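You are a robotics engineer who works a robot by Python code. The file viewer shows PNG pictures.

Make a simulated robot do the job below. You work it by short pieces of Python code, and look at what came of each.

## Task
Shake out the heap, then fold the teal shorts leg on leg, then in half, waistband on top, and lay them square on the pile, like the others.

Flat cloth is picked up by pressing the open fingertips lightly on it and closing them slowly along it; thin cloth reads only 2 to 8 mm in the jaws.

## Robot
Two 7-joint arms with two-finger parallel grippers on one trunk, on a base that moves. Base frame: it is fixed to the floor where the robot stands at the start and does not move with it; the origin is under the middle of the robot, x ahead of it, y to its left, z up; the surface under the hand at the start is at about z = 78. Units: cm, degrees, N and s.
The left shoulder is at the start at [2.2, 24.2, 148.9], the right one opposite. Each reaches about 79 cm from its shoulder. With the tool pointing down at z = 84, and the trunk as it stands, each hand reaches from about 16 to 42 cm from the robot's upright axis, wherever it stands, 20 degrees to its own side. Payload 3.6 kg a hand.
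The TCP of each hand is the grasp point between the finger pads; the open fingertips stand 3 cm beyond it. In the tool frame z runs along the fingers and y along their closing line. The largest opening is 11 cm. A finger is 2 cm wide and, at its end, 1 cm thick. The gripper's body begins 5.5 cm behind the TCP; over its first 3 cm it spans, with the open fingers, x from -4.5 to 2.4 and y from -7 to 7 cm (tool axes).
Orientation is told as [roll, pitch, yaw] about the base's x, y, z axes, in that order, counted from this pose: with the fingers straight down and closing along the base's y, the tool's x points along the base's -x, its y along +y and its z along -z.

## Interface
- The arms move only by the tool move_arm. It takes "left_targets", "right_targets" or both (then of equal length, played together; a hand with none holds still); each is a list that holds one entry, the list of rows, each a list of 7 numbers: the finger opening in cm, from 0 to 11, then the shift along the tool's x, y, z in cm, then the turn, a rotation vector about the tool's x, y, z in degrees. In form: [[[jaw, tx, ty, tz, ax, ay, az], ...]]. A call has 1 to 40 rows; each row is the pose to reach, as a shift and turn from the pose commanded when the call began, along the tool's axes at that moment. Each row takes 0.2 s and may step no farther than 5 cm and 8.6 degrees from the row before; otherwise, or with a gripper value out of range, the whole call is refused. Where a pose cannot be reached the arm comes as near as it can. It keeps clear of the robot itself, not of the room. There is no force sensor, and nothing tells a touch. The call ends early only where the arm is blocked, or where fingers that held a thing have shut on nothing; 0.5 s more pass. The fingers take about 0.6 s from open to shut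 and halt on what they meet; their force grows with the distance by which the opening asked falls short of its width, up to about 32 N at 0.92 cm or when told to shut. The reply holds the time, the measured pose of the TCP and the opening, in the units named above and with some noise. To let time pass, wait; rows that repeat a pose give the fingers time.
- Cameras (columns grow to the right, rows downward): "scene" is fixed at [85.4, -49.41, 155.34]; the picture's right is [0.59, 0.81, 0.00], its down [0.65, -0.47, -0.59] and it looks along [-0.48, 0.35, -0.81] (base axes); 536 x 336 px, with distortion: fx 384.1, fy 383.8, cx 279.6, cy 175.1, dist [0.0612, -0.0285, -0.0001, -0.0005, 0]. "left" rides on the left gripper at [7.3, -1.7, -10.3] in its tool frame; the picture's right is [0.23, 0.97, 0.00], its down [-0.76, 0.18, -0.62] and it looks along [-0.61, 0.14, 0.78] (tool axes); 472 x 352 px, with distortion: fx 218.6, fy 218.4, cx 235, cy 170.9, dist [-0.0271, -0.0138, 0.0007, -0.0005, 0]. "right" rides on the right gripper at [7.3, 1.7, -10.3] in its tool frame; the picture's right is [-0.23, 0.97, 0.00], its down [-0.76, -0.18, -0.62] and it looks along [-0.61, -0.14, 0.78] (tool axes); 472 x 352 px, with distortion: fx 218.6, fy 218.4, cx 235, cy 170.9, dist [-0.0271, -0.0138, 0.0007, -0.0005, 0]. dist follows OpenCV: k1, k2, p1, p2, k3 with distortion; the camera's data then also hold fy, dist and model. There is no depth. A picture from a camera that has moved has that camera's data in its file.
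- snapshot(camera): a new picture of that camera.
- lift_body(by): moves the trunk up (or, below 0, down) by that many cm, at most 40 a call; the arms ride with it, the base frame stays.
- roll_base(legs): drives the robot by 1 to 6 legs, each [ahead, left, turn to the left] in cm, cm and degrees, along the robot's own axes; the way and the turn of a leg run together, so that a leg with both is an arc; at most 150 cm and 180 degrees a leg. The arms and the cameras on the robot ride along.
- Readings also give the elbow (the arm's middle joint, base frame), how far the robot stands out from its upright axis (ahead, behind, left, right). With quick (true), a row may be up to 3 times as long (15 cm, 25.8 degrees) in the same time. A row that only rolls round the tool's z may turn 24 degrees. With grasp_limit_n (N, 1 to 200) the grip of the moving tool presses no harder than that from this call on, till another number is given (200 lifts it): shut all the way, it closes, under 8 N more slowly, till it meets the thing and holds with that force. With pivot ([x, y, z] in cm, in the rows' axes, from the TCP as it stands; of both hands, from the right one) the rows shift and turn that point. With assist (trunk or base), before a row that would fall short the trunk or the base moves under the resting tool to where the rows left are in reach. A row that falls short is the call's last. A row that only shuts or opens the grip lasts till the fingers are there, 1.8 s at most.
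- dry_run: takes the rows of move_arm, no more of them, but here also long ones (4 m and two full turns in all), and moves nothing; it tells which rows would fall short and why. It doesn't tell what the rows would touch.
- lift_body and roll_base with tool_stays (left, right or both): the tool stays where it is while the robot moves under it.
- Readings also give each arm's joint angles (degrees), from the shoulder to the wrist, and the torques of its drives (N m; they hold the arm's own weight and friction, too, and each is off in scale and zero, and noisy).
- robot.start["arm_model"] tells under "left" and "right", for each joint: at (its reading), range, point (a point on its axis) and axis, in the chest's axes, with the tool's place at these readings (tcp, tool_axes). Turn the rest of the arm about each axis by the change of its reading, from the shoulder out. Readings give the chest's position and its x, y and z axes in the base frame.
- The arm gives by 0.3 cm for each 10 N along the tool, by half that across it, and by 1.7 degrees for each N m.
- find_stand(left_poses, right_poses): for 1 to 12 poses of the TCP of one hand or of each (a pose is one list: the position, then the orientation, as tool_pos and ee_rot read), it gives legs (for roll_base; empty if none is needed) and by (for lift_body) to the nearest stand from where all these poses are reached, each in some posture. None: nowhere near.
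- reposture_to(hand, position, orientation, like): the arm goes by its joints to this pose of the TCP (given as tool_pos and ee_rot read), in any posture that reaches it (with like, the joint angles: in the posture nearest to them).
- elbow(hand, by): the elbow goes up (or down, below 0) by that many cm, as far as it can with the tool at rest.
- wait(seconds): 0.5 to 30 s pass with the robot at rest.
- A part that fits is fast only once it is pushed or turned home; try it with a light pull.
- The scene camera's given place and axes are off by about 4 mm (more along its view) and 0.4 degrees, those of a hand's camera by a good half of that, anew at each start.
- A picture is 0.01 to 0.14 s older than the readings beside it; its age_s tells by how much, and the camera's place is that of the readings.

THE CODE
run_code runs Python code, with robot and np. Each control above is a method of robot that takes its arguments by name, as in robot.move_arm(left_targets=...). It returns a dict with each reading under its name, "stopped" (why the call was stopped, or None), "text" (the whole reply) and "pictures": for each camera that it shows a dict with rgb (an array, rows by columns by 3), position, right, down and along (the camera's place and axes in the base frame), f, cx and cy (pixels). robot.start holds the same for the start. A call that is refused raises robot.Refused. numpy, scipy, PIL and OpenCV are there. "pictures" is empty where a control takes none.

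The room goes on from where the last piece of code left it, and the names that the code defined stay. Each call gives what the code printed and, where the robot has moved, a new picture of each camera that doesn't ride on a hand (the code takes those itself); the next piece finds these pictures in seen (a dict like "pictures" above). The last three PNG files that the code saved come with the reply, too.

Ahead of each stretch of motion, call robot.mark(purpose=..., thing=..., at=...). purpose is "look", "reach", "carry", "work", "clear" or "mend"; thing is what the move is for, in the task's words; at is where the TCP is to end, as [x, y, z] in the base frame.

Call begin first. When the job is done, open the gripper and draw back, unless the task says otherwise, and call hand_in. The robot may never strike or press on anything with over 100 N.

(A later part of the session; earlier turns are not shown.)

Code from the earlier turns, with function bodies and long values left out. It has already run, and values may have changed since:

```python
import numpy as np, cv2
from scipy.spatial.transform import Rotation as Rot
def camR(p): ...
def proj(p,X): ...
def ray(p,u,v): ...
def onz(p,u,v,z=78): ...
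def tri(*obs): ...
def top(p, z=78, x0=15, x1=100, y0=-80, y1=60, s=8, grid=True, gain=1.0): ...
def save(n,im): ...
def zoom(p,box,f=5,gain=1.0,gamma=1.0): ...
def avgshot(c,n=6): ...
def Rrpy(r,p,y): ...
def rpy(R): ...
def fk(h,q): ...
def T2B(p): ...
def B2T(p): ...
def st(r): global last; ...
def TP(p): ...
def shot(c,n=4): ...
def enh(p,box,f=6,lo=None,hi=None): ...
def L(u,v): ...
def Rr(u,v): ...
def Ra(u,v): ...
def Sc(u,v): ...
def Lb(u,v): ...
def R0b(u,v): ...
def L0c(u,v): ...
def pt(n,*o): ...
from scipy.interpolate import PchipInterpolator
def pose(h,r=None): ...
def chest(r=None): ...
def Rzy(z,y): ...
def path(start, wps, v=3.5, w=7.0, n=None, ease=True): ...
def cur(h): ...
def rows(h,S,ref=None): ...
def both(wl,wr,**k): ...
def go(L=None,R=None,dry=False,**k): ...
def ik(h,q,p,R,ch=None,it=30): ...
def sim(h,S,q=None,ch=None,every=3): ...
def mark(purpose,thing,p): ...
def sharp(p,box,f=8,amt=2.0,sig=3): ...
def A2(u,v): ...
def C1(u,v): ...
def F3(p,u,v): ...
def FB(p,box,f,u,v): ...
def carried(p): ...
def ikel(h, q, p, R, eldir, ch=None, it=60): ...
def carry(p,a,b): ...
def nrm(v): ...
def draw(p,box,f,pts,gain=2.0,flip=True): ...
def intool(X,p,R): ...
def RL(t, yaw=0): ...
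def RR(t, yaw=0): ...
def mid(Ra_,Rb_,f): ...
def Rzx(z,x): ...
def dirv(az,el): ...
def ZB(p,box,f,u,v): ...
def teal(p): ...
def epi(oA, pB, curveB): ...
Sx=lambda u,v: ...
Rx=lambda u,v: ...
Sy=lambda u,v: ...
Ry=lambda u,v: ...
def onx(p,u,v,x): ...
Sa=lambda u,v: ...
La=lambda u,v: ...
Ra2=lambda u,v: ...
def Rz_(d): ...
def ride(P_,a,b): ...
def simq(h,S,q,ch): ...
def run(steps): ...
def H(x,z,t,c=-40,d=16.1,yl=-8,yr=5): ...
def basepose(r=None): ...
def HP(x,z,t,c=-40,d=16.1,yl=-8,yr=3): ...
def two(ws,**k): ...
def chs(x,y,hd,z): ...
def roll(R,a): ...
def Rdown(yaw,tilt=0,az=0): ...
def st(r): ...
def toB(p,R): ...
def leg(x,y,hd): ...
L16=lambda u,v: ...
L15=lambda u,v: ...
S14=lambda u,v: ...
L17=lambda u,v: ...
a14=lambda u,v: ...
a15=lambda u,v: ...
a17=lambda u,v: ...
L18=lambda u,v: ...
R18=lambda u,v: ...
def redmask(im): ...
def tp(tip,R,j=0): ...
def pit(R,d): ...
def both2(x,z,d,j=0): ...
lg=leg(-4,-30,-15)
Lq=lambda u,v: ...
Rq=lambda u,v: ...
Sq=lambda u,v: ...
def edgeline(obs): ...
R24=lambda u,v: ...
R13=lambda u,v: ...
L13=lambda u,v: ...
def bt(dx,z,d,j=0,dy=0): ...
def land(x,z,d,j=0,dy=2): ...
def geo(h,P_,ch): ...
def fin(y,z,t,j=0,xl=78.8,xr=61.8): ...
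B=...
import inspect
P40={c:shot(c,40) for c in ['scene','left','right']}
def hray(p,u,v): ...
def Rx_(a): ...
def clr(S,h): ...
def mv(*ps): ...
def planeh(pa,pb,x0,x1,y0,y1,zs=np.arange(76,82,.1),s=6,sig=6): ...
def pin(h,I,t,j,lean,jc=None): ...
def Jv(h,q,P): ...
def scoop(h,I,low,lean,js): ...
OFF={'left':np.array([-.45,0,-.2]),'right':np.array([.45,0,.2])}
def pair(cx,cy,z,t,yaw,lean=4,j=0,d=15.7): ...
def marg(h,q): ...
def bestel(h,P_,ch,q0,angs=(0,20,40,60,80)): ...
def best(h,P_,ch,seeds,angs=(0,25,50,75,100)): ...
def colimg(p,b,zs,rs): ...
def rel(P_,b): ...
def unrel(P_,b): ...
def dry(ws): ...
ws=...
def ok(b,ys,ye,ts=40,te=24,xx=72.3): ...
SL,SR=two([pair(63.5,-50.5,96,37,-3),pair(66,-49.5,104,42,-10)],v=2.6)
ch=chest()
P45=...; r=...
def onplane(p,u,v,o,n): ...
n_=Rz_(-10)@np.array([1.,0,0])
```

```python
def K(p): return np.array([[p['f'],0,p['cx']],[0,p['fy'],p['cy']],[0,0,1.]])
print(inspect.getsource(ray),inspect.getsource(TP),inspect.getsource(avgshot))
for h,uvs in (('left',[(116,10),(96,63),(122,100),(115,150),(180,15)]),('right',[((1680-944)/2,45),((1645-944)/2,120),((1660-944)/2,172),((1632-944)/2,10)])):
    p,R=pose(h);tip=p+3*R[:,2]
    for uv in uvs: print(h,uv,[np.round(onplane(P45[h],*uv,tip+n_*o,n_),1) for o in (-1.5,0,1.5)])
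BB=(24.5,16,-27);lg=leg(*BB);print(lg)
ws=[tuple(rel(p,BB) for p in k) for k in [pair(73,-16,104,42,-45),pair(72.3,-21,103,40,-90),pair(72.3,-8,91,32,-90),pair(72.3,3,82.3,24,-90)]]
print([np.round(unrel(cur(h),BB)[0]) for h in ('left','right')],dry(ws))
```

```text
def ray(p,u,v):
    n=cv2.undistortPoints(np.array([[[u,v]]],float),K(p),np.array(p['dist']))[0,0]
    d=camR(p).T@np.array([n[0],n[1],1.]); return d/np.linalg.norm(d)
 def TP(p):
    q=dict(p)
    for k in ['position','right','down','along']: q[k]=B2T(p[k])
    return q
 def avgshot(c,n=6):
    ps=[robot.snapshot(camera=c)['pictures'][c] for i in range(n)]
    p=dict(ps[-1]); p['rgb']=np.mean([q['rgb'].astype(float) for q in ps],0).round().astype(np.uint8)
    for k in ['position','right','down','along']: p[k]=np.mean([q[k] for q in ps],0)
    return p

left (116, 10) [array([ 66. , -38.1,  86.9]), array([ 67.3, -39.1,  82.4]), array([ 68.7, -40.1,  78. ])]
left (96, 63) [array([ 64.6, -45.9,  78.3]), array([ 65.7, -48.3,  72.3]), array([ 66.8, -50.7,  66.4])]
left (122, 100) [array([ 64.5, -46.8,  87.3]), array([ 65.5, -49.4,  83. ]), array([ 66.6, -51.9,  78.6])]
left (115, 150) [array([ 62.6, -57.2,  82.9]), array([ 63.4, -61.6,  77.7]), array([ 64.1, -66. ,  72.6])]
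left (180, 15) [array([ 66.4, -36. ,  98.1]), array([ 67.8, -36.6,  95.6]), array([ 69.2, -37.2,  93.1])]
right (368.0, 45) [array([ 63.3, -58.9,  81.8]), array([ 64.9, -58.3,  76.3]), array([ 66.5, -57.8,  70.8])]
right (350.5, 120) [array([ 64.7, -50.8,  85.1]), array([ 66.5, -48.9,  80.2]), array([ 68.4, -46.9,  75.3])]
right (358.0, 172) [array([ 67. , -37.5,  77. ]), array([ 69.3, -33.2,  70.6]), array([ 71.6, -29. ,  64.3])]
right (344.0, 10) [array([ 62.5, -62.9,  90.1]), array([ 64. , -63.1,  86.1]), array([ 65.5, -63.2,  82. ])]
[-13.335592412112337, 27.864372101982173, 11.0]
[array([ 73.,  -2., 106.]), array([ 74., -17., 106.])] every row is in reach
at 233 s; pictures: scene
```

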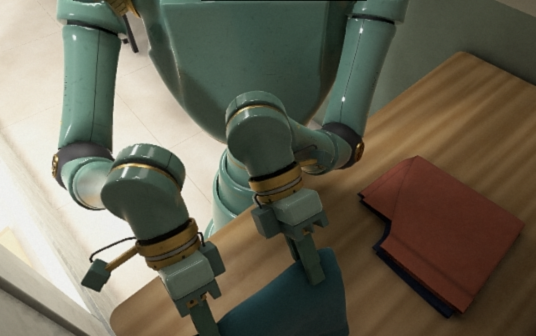

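```python
for a in [(96,63),(118,115),(114,150)]:
    for b in [(368,45),(350.5,120),(358,172)]:
        X,e=tri((P45['left'],*a),(P45['right'],*b))
        print(a,b,np.round(X,1),np.round(e,2))
```

```text
(96, 63) (368, 45) [ 70.2 -56.   54.2] [1.16 1.16]
(96, 63) (350.5, 120) [ 66.4 -47.2  76.4] [1.49 1.49]
(96, 63) (358, 172) [ 63.6 -43.2  85.5] [0.34 0.34]
(118, 115) (368, 45) [ 66.3 -58.   72.7] [0.35 0.35]
(118, 115) (350.5, 120) [ 64.5 -50.5  84.5] [0.35 0.35]
(118, 115) (358, 172) [ 62.6 -46.5  90.4] [0.35 0.35]
(114, 150) (368, 45) [ 63.1 -58.7  81.2] [0.35 0.35]
(114, 150) (350.5, 120) [ 62.4 -52.3  89.1] [0.77 0.77]
(114, 150) (358, 172) [ 61.1 -48.4  93.3] [0.08 0.08]
at 233 s; pictures: none, as the robot has not moved
```

```python
mark('carry','teal shorts',unrel(cur('left'),BB)[0])
r=robot.roll_base(legs=[lg]);st(r)
P46={c:shot(c,12) for c in ['scene','left','right']}
save('b',np.hstack([zoom(P46['left'],(0,0,472,352),2,1.5),zoom(P46['right'],(0,0,472,352),2,1.5)]))
save('a',zoom(P46['scene'],(0,0,536,336),2,1.4))
```

```text
stopped None t 236.2
left T [ 72.9  -2.  106. ] rpyT [ 42.2  -3.  -89.5] open 1.33 q [42.6, -12.4, -35.8, 105.6, 42.7, -160.4, 29.3] elbT [54.8 18.6 99.7]
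right T [ 74.1 -17.4 106.3] rpyT [-42.1   5.   90.8] open 0.77 q [54.4, 11.6, -34.9, 100.1, 61.7, -110.3, -41.1] elbT [ 38.8 -23.4 103.7]
baseT [24.8 15.7] -27.3 chest [26.65, 17.32, 122.82] out [62.0, 31.0, 30.0, 35.0]
at 236 s; pictures: scene, b.png, a.png
```

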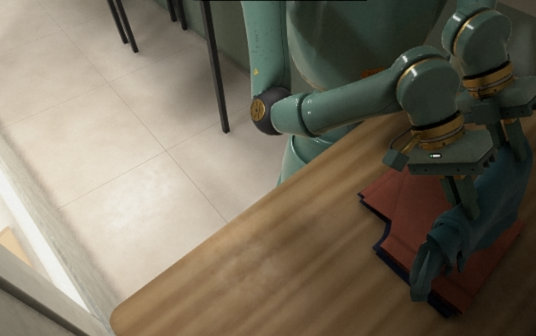

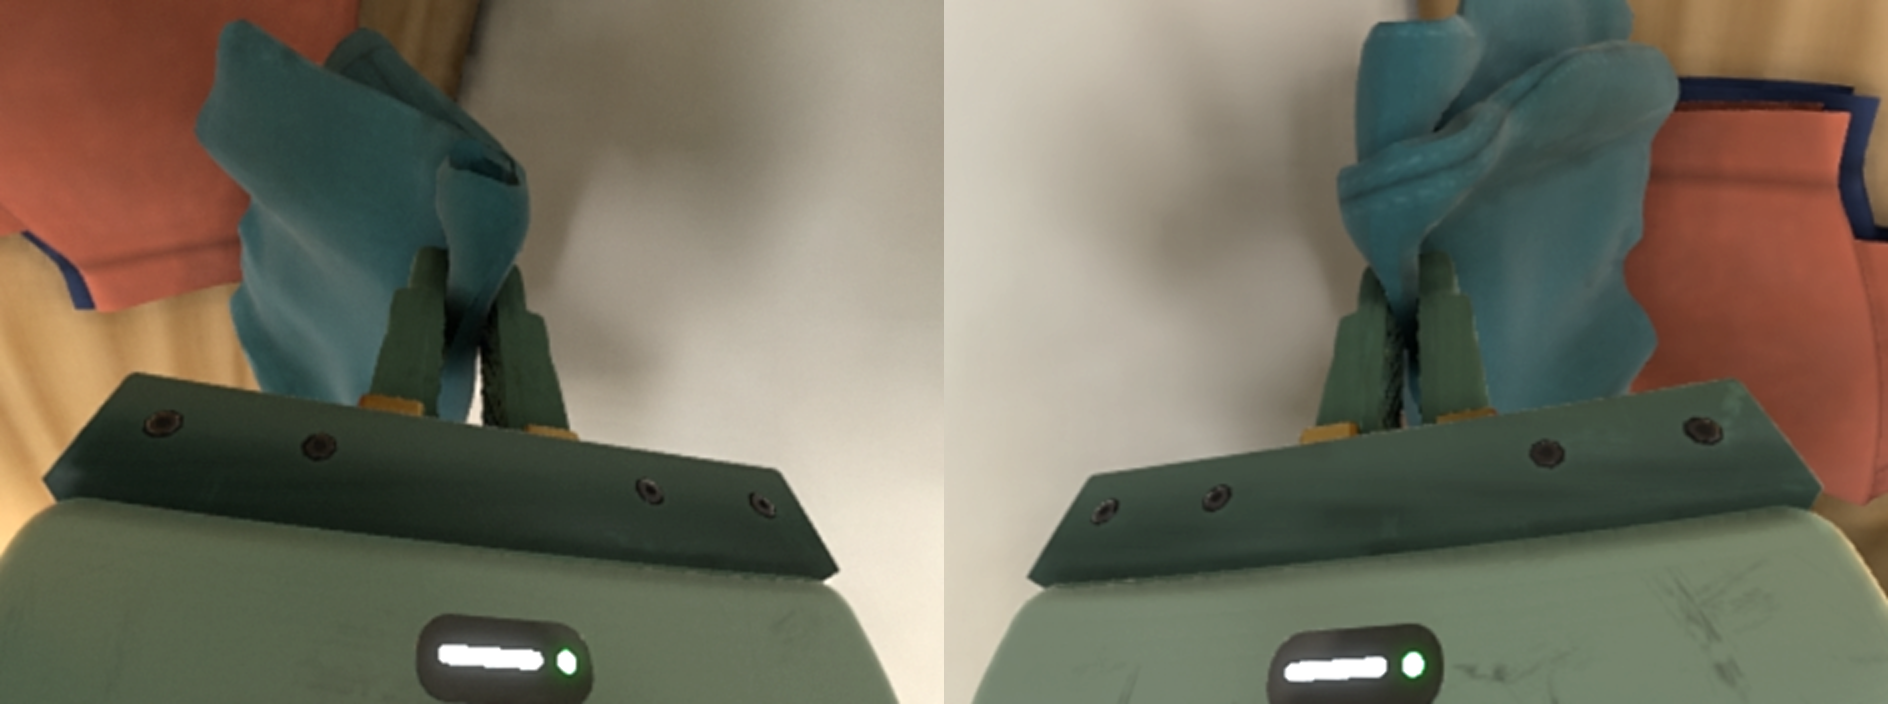

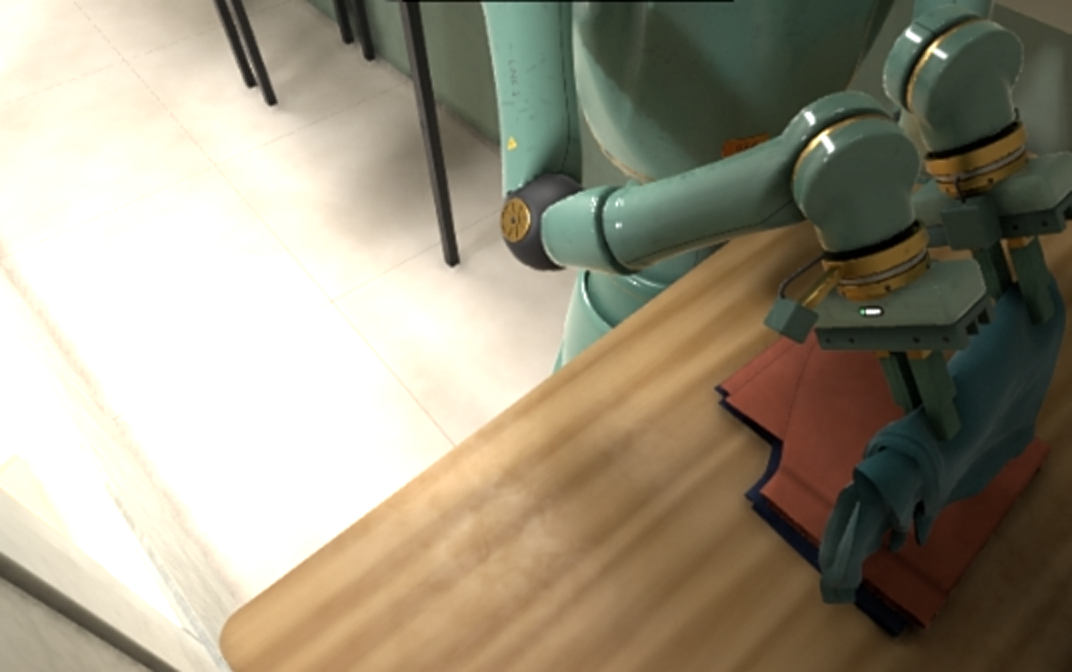

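```python
pl,pr,ps=P46['left'],P46['right'],P46['scene']
pt('red band near corner LR',(pl,47.5,155),(pr,453,56))
pt('red band near corner LS',(pl,47.5,155),(ps,380,246))
pt('red band near corner RS',(pr,453,56),(ps,380,246))
print([np.round(onz(p,u,v,80.75),1) for p,u,v in ((pl,47.5,155),(pr,453,56),(ps,380,246))])
save('a',np.hstack([top(p,80.6,48,92,-28,16,14,gain=1.4) for p in (pl,pr,P40['scene'])]))
def interp_pairs(keys,n=None,v=3.2,w=6.5):
    # keys: list of (cx,cy,z,t,yaw,lean); smooth curve in these numbers, so the hands keep their spacing
    Kk=np.array(keys,float);d=[]
    for a,b in zip(Kk[:-1],Kk[1:]):
        A_,B_=pair(*a),pair(*b)
        d.append(max(max(np.linalg.norm(A_[i][0]-B_[i][0])/v,np.degrees(Rot.from_matrix(A_[i][1].T@B_[i][1]).magnitude())/w) for i in (0,1)))
    t=np.r_[0,np.cumsum(d)];f=PchipInterpolator(t,Kk)
    n=n or int(np.ceil(t[-1]*1.1))+2
    vel=np.ones(n);vel[0]=vel[-1]=.35;vel[1]=vel[-2]=.75
    u=np.cumsum(vel)/vel.sum()*t[-1]
    Pp=[pair(*f(min(s,t[-1]))) for s in u]
    return [p[0] for p in Pp],[p[1] for p in Pp]
def now():
    tl=pose('left');tr=pose('right');a=tl[0]+3*tl[1][:,2]-OFF['left'];b=tr[0]+3*tr[1][:,2]-OFF['right']
    c=(a+b)/2;u=a-b;return np.round(c,2),round(np.degrees(np.arctan2(-u[0],u[1])),1),round(np.linalg.norm(u),2),round(u[2],2)
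print(now())
c=now()[0]
keys=[(c[0],c[1],c[2],42,0.7,4),(74,-16,104.3,42,-45,4),(72.3,-21,103.5,40,-89,4)]
SL,SR=interp_pairs(keys);print(len(SL));go(SL,SR,dry=True)
ch=chest();simq('left',SL,np.array(last['left_joint angles']),ch);simq('right',SR,np.array(last['right_joint angles']),ch)
S2=interp_pairs([keys[-1],(72.3,-8,91,32,-89,4),(72.3,3,82.3,24,-89,4)])
go(SL+S2[0],SR+S2[1],dry=True);print(len(S2[0]))
```

```text
red band near corner LR [ 65.8 -18.2  80.6] [0.41 0.41]
red band near corner LS [ 66.  -18.2  80.4] [0.69 0.69]
red band near corner RS [ 66.4 -18.   79.8] [0.25 0.25]
[array([ 65.4, -18.1,  80.8]), array([ 66.2, -18.2,  80.8]), array([ 66.8, -18.4,  80.8])]
(array([ 75.51,  -9.8 , 103.93]), np.float64(1.0), np.float64(15.47), np.float64(0.04))
18
every row is in reach
  left: end [ 80. -19. 106.] q [ 76.  -5. -41.  48.  84. -86. -91.] err 0.0 margin 5 |q6|min 86 elbow y 17..25 zmin 100 end [ 65.  17. 114.]
  right: end [ 65. -19. 106.] q [  45.  -23.  -13.   89.   12. -164.   34.] err 3.3 margin 0 |q6|min 112 elbow y -23..-6 zmin 100 end [ 43.  -6. 102.]
every row is in reach
13
at 236 s; pictures: scene, a.png
```

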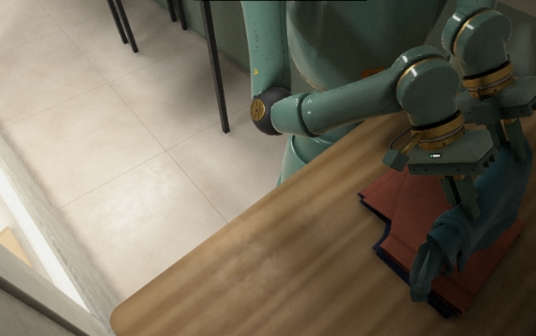

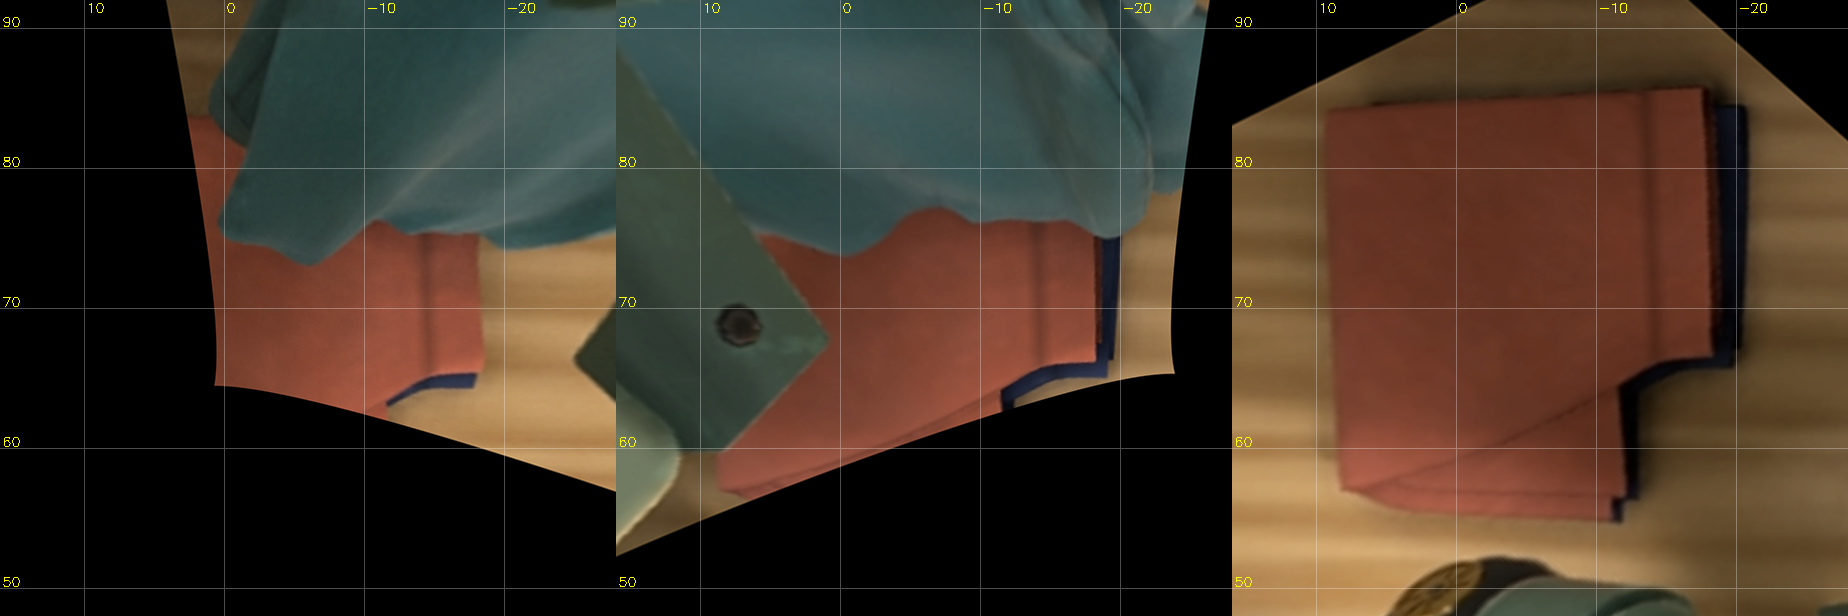

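```python
pair.__defaults__=(4,0,15.4)
keys=[(c[0],c[1],c[2],42,1.0,4),(74,-16,104.3,42,-45,4),(72.1,-20.5,103.5,40,-88.3,4)]
SL,SR=interp_pairs(keys);r=go(SL,SR,dry=True)
if r['text'].startswith('every'):
    mark('carry','teal shorts',SL[-1][0])
    r=go(SL,SR);print(now())
    P47={c_:shot(c_,12) for c_ in ['scene','left','right']}
    save('b',np.hstack([zoom(P47['left'],(0,0,472,352),2,1.5),zoom(P47['right'],(0,0,472,352),2,1.5)]))
    save('a',zoom(P47['scene'],(0,0,536,336),2,1.4))
```

```text
every row is in reach
stopped None t 242.2
left T [ 79.5 -18.2 105.6] rpyT [  39.9   -2.8 -178.2] open 1.27 q [73.9, -3.3, -41.3, 52.8, 82.8, -87.7, -87.4] elbT [ 65.6  18.2 112.8]
right T [ 65.  -18.8 106. ] rpyT [-40.1   5.    1.9] open 0.76 q [111.3, 9.8, -113.4, 89.2, 126.6, -127.9, 90.2] elbT [ 44.9 -24.4 129.6]
baseT [24.8 15.7] -27.3 chest [26.63, 17.35, 122.9] out [70.0, 31.0, 30.0, 34.0]
(array([ 72.14, -20.44, 103.51]), np.float64(-88.0), np.float64(15.46), np.float64(0.01))
at 243 s; pictures: scene, b.png, a.png
```

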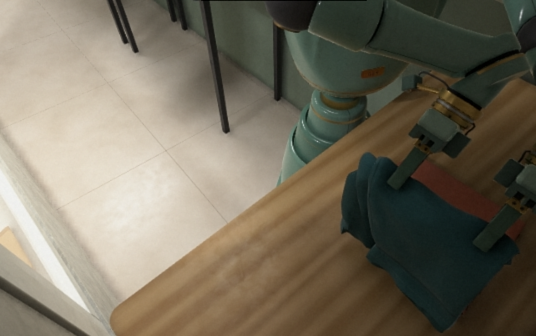

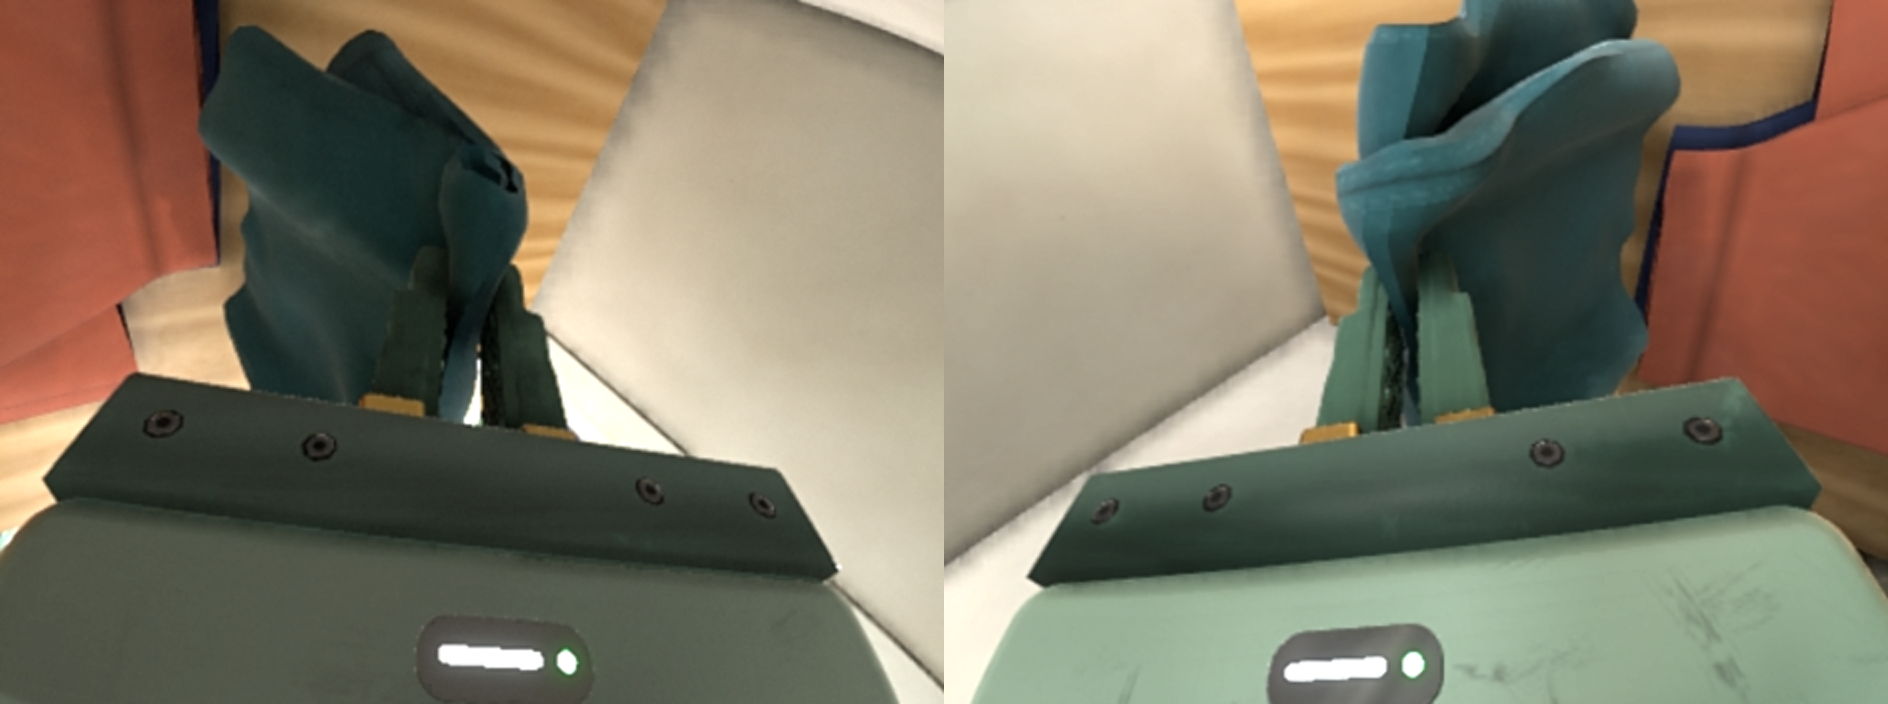

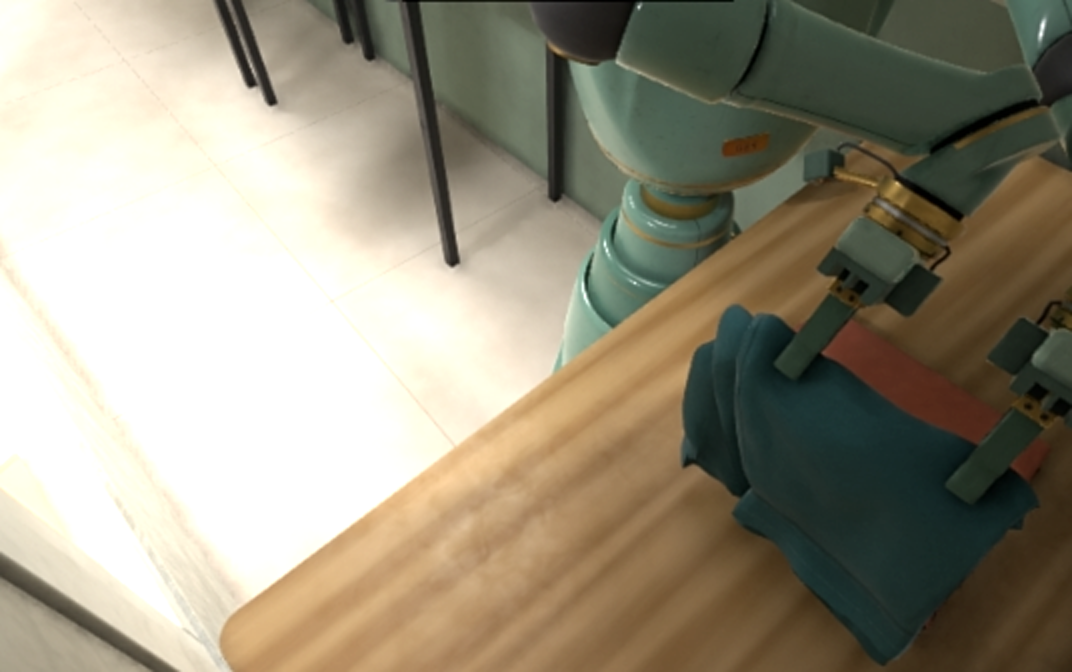

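```python
pl,pr,ps=P47['left'],P47['right'],P47['scene']
for nm,uv in [('band far',(441,332)),('band near',(367,257)),('hem outer',(342,233)),('hem at band',(369,248)),('nose far',(519,250)),('nose near',(368,152))]:
    print(nm,[np.round(onplane(ps,*uv,np.array([0,y,0]),np.array([0,1.,0])),1) for y in (-24,-22.5,-21,-19.5)])
save('a',np.hstack([top(p,80.6,48,92,-28,16,14,gain=1.4) for p in (pl,pr,P40['scene'])]))
print(pl['position'],pr['position'])
pt('red band near corner L46-47',(P46['left'],47.5,155),(pl,107.5,132.5))
pt('red band near corner R46-47',(P46['right'],453,56),(pr,(1674-944)/2,75))
for h,box in (('left',(67,73,-16.5,-8)),('right',(67.5,73,-16.5,-8))):
    print(h,planeh(P46[h],P47[h],*box,np.arange(79,82.5,.05),8,10))
pt('L tip',(ps,478,245.5),(dict(pl),257,133))
for h in ('left','right'):
    p,R=pose(h);s=1 if h=='left' else -1
    X=p+R@np.array([0,s*(last[h+'_opening']/2+1),3]);print(h,np.round(X,1),proj(ps,X).round(1))
save('b',draw(ps,(330,130,536,336),5,[(pose(h)[0]+pose(h)[1]@np.array([x,(1 if h=='left' else -1)*(last[h+'_opening']/2+1),3]),(255,0,0)) for h in ('left','right') for x in (-1,1)],2.2,False))
```

```text
band far [array([ 85. , -24. ,  81.5]), array([ 85.2, -22.5,  78.3]), array([ 85.5, -21. ,  75.1]), array([ 85.7, -19.5,  71.9])]
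band near [array([ 67.2, -24. ,  84.2]), array([ 66.6, -22.5,  81.1]), array([ 66.1, -21. ,  78. ]), array([ 65.6, -19.5,  74.9])]
hem outer [array([ 60.5, -24. ,  84.8]), array([ 59.6, -22.5,  81.7]), array([ 58.8, -21. ,  78.7]), array([ 58. , -19.5,  75.6])]
hem at band [array([ 66.8, -24. ,  87.7]), array([ 66.3, -22.5,  84.8]), array([ 65.8, -21. ,  81.9]), array([ 65.2, -19.5,  78.9])]
nose far [array([ 83.4, -24. , 113. ]), array([ 83.6, -22.5, 111.1]), array([ 83.7, -21. , 109.3]), array([ 83.9, -19.5, 107.5])]
nose near [array([ 61. , -24. , 111.2]), array([ 60.2, -22.5, 109.3]), array([ 59.4, -21. , 107.3]), array([ 58.6, -19.5, 105.4])]
[ 86.94653528 -10.10202473 112.11      ] [ 58.03519659 -11.16588359 113.38      ]
red band near corner L46-47 [ 65.4 -18.   80.6] [0.17 0.17]
red band near corner R46-47 [ 66.2 -18.4  81.6] [0.07 0.07]
left (81.55, 0.85)
right (81.55, 0.95)
L tip [ 80.2 -20.8 104.5] [0.18 0.18]
left [ 79.5 -21.4 104.4] [[471.5 246.5]]
right [ 65.  -21.8 104.6] [[388.6 185.1]]
at 243 s; pictures: a.png, b.png
```

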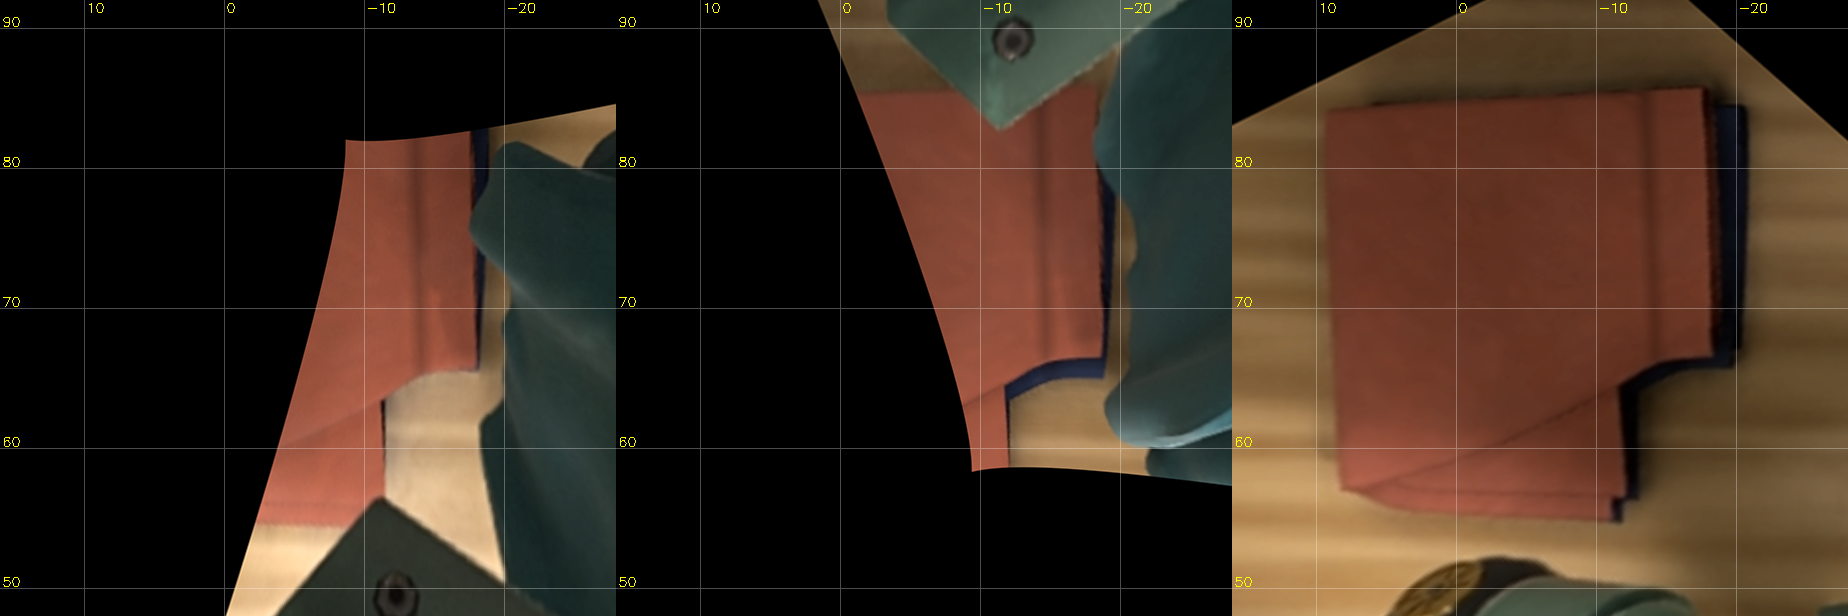

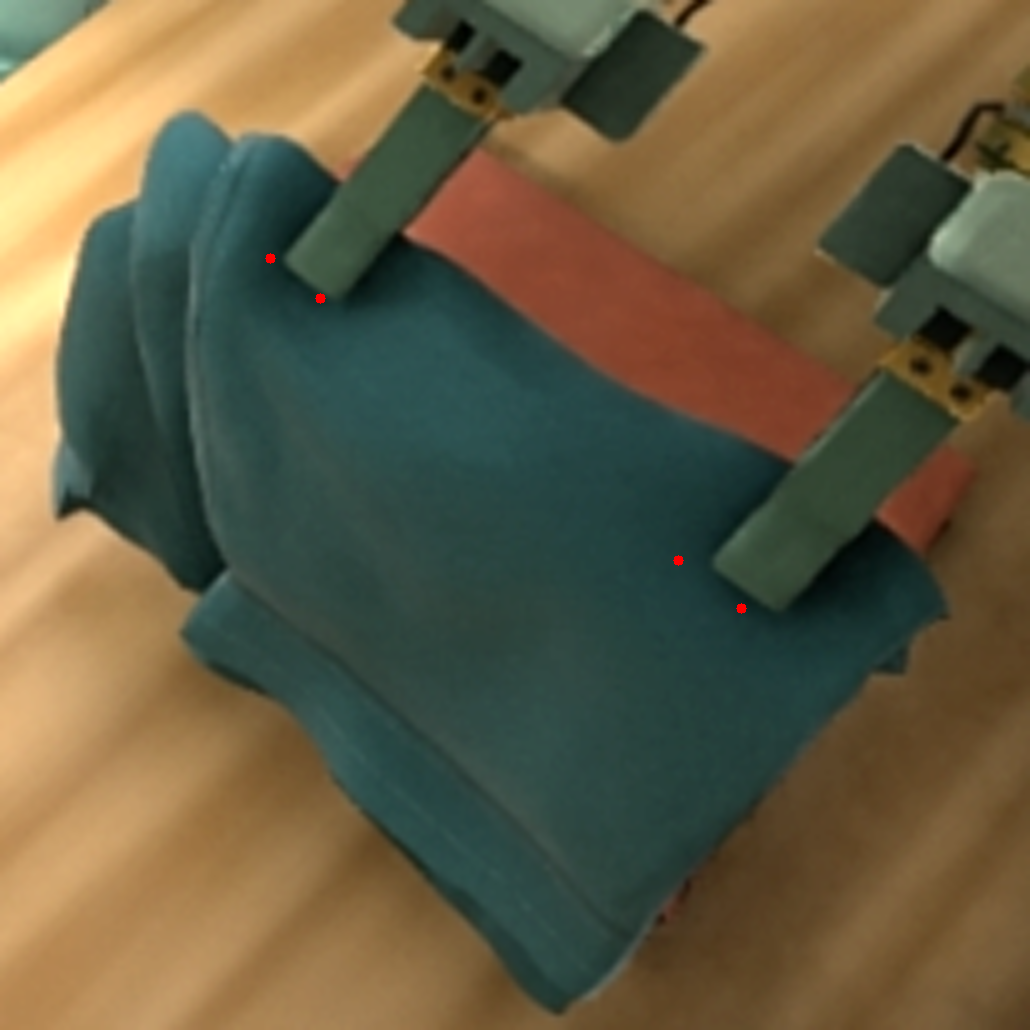

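```python
X0=72.05;YW=-88.6
keys=[(72.14,-20.44,103.5,40,-88.1,4),(X0,-19.2,100.3,39,YW,4),(X0,-14,96.3,36,YW,4),(X0,-8,91,32,YW,4),(X0,-2.5,86.4,28,YW,4),(X0,1.5,83.7,26,YW,4)]
SL,SR=interp_pairs(keys,v=2.2);print(len(SL));r=go(SL,SR,dry=True)
if r['text'].startswith('every'):
    mark('carry','teal shorts',SL[-1][0])
    t2={h:np.array(last[h+'_joint torques']) for h in ('left','right')}
    r=go(SL,SR);print(now())
    P48={c_:shot(c_,16) for c_ in ['scene','left','right']}
    save('b',np.hstack([zoom(P48['left'],(0,0,472,352),2,1.5),zoom(P48['right'],(0,0,472,352),2,1.5)]))
    save('a',zoom(P48['scene'],(316,110,536,336),4,2.0))
    save('c',top(P48['scene'],82,48,92,-28,16,18,gain=2.0))
```

```text
17
every row is in reach
stopped None t 246.4
left T [79.4  2.9 86.2] rpyT [  26.3   -3.3 -178.8] open 1.22 q [46.3, 24.4, -43.0, 80.9, 84.5, -90.8, -91.2] elbT [ 64.3  35.6 101.4]
right T [65.   2.6 86.6] rpyT [-26.2   4.8   1.2] open 0.76 q [83.4, -18.5, -113.4, 62.8, 113.2, -112.3, 93.6] elbT [ 49.4  -9.7 114.9]
baseT [24.8 15.7] -27.3 chest [26.66, 17.33, 122.74] out [61.0, 31.0, 43.0, 31.0]
(array([72.05,  1.43, 83.74]), np.float64(-88.9), np.float64(15.3), np.float64(-0.05))
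at 246 s; pictures: scene, b.png, a.png, c.png
```

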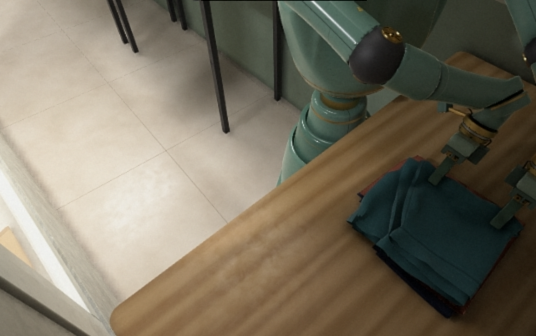

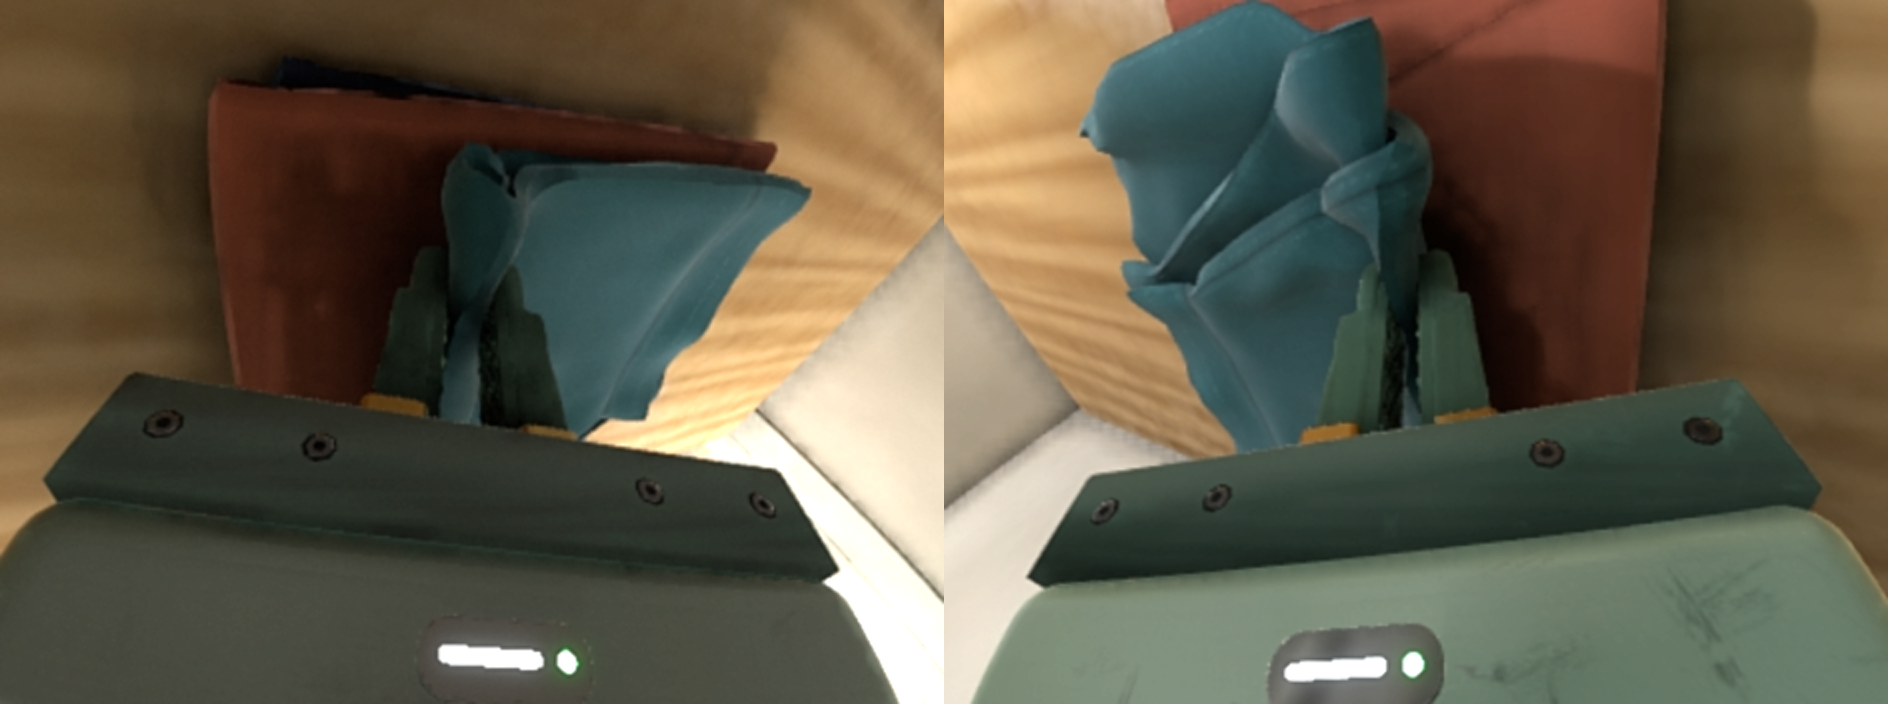

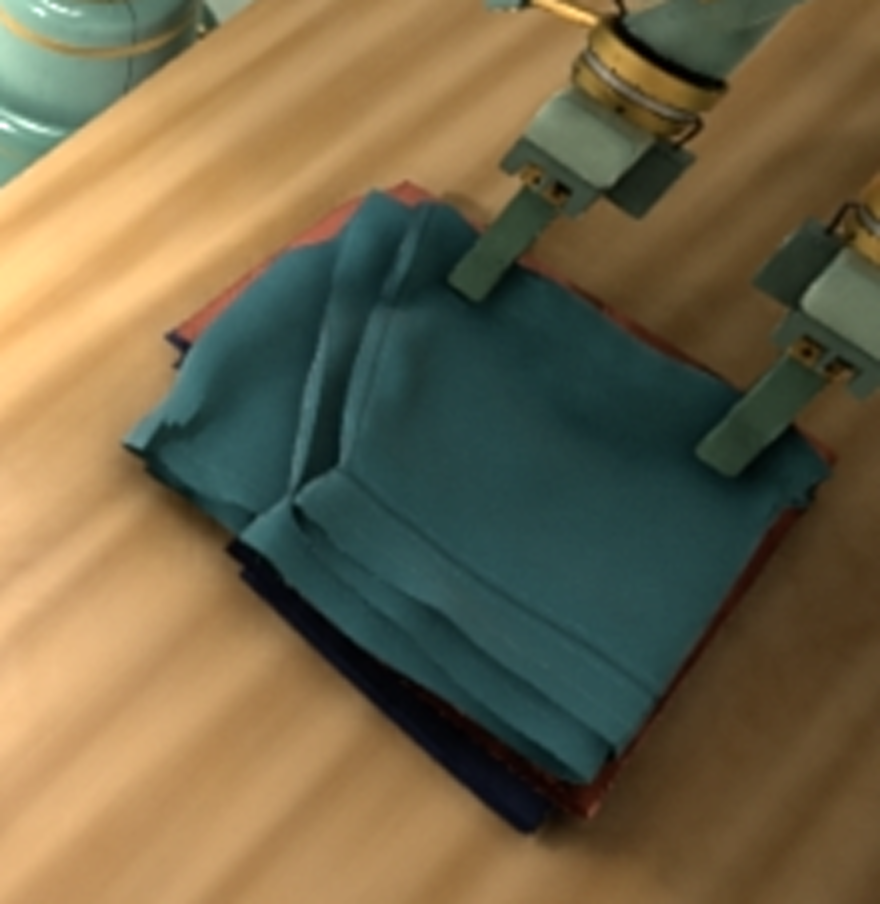

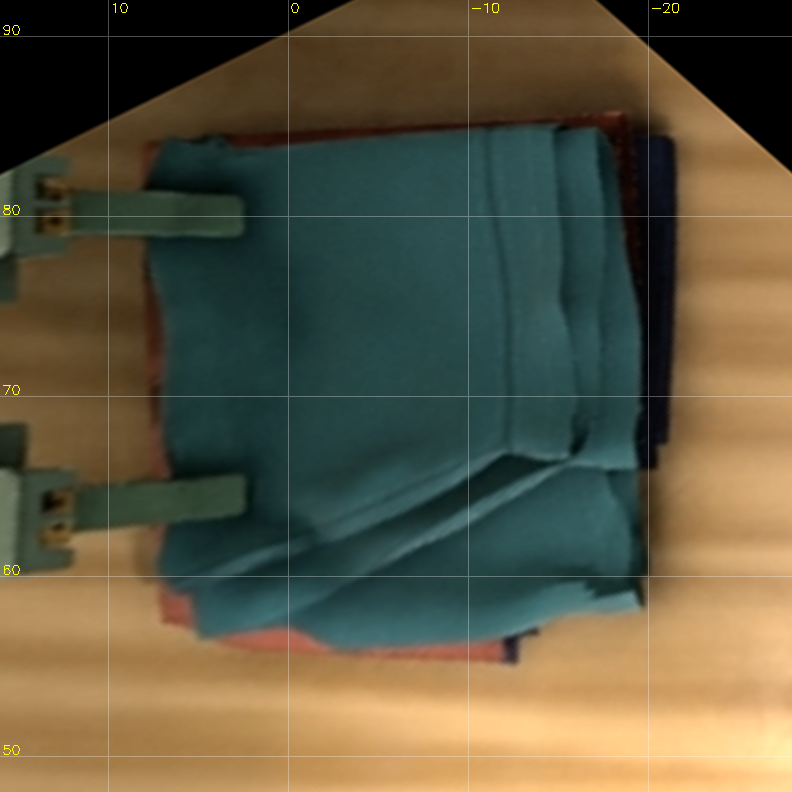

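```python
pl,pr,ps=P48['left'],P48['right'],P48['scene']
S4=lambda u,v:(316+(u+.5)/4-.5,110+(v+.5)/4-.5)
pt('red fold far corner L47?',(pl,108,41.5),(P40['scene'],1047/2,451/2))
pt('red band far corner',(pl,388,72),(P40['scene'],930/2,622/2))
pt('teal band far corner (lower)',(pl,405,95),(ps,*S4(592,780)))
pt('teal band near corner (top)',(pr,(1128-944)/2,146),(ps,*S4(296,492)))
pt('teal band near corner (lower)',(pr,(1122-944)/2,131),(ps,*S4(241,537)))
pt('teal hem outer',(pr,(1080-944)/2,67),(ps,*S4(123,443)))
pt('teal inner nose',(pr,(1371-944)/2,9),(ps,*S4(374,190)))
pt('teal nose far',(pl,234,72),(ps,*S4(830,468)))
for z in (80.5,81,81.5):
    print(z,'L',[np.round(onz(pl,u,v,z),1) for u,v in ((106,50),(106,100),(116,175),(150,45),(380,71))],'R',[np.round(onz(pr,u,v,z),1) for u,v in (((1665-944)/2,10),((1655-944)/2,100),((1638-944)/2,185))])
for h in ('left','right'): print(h,np.round(np.array(last[h+'_joint torques'])-t2[h],1))
save('a',np.hstack([top(pl,81,48,92,-28,16,16,gain=1.8),top(pr,81.3,48,92,-28,16,16,gain=1.5)]))
```

```text
red fold far corner L47? [83.8  8.7 80.7] [0.46 0.46]
red band far corner [ 85.4 -16.8  80.4] [0.51 0.51]
teal band far corner (lower) [ 84.3 -17.5  83.1] [0.59 0.59]
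teal band near corner (top) [ 66.8 -16.8  84.8] [0.1 0.1]
teal band near corner (lower) [ 66.1 -19.8  82.9] [0.17 0.17]
teal hem outer [ 58.5 -19.5  81.7] [0.35 0.35]
teal inner nose [57.6  2.1 85.3] [0. 0.]
teal nose far [84.1  4.  85.3] [0.08 0.08]
80.5 L [array([82.8,  9. , 80.5]), array([80. ,  9.2, 80.5]), array([73.7,  9. , 80.5]), array([83.4,  6.8, 80.5]), array([ 84.8, -15.1,  80.5])] R [array([58.8,  8. , 80.5]), array([63.6,  8.2, 80.5]), array([70.4,  8.4, 80.5])]
81 L [array([83.,  9., 81.]), array([80.2,  9.2, 81. ]), array([74.2,  9. , 81. ]), array([83.5,  6.8, 81. ]), array([ 84.9, -14.3,  81. ])] R [array([58.8,  8. , 81. ]), array([63.4,  8.2, 81. ]), array([70. ,  8.4, 81. ])]
81.5 L [array([83.1,  9. , 81.5]), array([80.5,  9.2, 81.5]), array([74.7,  9. , 81.5]), array([83.7,  6.9, 81.5]), array([ 85. , -13.4,  81.5])] R [array([58.7,  8. , 81.5]), array([63.2,  8.2, 81.5]), array([69.6,  8.4, 81.5])]
left [-4.2  3.3  1.1 -1.4 -0.2 -0.6  0.1]
right [-3.1 -3.5 -0.4  1.7  0.4  0.7 -0. ]
at 246 s; pictures: a.png
```

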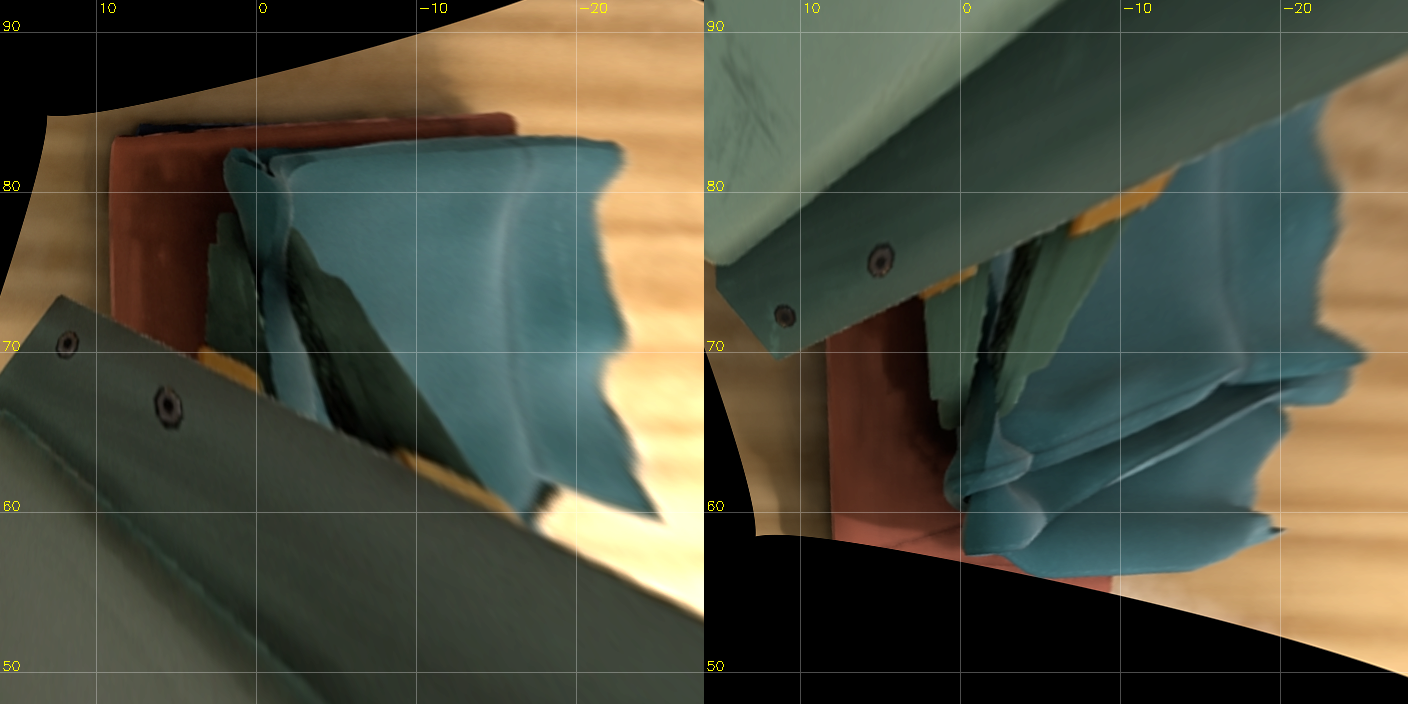

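```python
def pin2(h,I,t,j,lean,yaw,jc=None):
    R=Rz_(yaw)@Rx_(-lean)@(RL(t,0) if h=='left' else RR(t,0));e=R[:,1]*(1 if h=='left' else -1)
    return tp(np.array(I,float)-j/2*e,R,j if jc is None else jc)
I0={};J0={'left':1.22,'right':.76}
for h in J0:
    p,R=pose(h);I0[h]=p+R@np.array([0,(1 if h=='left' else -1)*J0[h]/2,3])
print(I0)
I1={'left':I0['left']+[0,1.7,-.85],'right':I0['right']+[0,1.7,-.85]}
S={}
for h,ln in (('left',3),('right',5)):
    S[h]=[pin2(h,I0[h]+f*(I1[h]-I0[h]),26,J0[h],ln,YW,0) for f in (.25,.6,.9,1)]
    for j in (2.0,3.0,4.0,5.0,6.0,7.0,7.6):
        t=min(26,np.degrees(np.arcsin(1.55/(j+1))))
        t=max(t,26-(j-1)*3.5)
        S[h].append(pin2(h,I1[h],t,j,ln,YW))
    s=1 if h=='left' else -1
    print(h,[np.round(p+R@np.array([0,-s*(j/2+1),3]),1)[1:].tolist() for p,R,j in S[h][4:]])
r=go(S['left'],S['right'],dry=True)
```

```text
{'left': array([79.2784318 ,  1.02844967, 83.78482559]), 'right': array([64.87270384,  0.93810891, 84.13484915])}
left [[5.4, 81.6], [6.4, 81.4], [7.5, 81.4], [8.5, 81.4], [9.6, 81.4], [10.6, 81.4], [11.2, 81.4]]
right [[5.3, 82.0], [6.3, 81.7], [7.4, 81.7], [8.4, 81.7], [9.5, 81.7], [10.5, 81.7], [11.1, 81.7]]
every row is in reach
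at 246 s; pictures: scene
```

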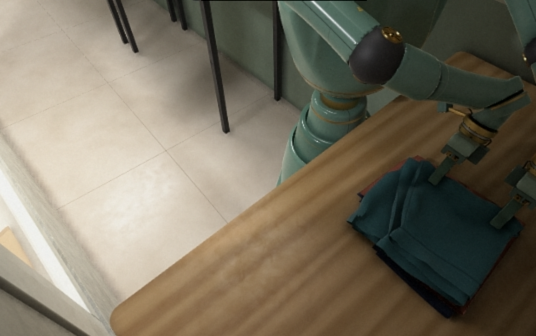

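```python
S={}
for h,ln in (('left',3),('right',5)):
    S[h]=[pin2(h,I0[h]+f*(I1[h]-I0[h]),26,J0[h],ln,YW,0) for f in (.25,.6,.9,1)]
    for j,t in ((1.9,24),(2.8,20),(3.8,16),(4.8,13),(5.8,11),(6.8,10),(7.5,9.5)):
        S[h].append(pin2(h,I1[h],t,j,ln,YW))
r=go(S['left'],S['right'],dry=True)
if r['text'].startswith('every'):
    mark('carry','teal shorts',S['left'][-1][0])
    r=go(S['left'],S['right'])
    P49={c_:shot(c_,16) for c_ in ['scene','left','right']}
    save('b',np.hstack([zoom(P49['left'],(0,0,472,352),2,1.5),zoom(P49['right'],(0,0,472,352),2,1.5)]))
    save('a',zoom(P49['scene'],(316,110,536,336),4,2.0))
```

```text
every row is in reach
stopped None t 249.1
left T [79.3  7.  85.3] rpyT [   9.2   -2.8 -178.3] open 7.49 q [51.3, 25.7, -50.4, 80.0, 88.1, -106.9, -79.1] elbT [ 65.7  35.3 103.2]
right T [65.   6.8 85.6] rpyT [-9.1  5.2  1.5] open 7.55 q [79.2, -15.0, -105.2, 64.1, 109.2, -101.1, 85.4] elbT [ 48.8 -11.1 113.1]
baseT [24.8 15.7] -27.3 chest [26.66, 17.32, 122.74] out [61.0, 31.0, 44.0, 31.0]
at 249 s; pictures: scene, b.png, a.png
```

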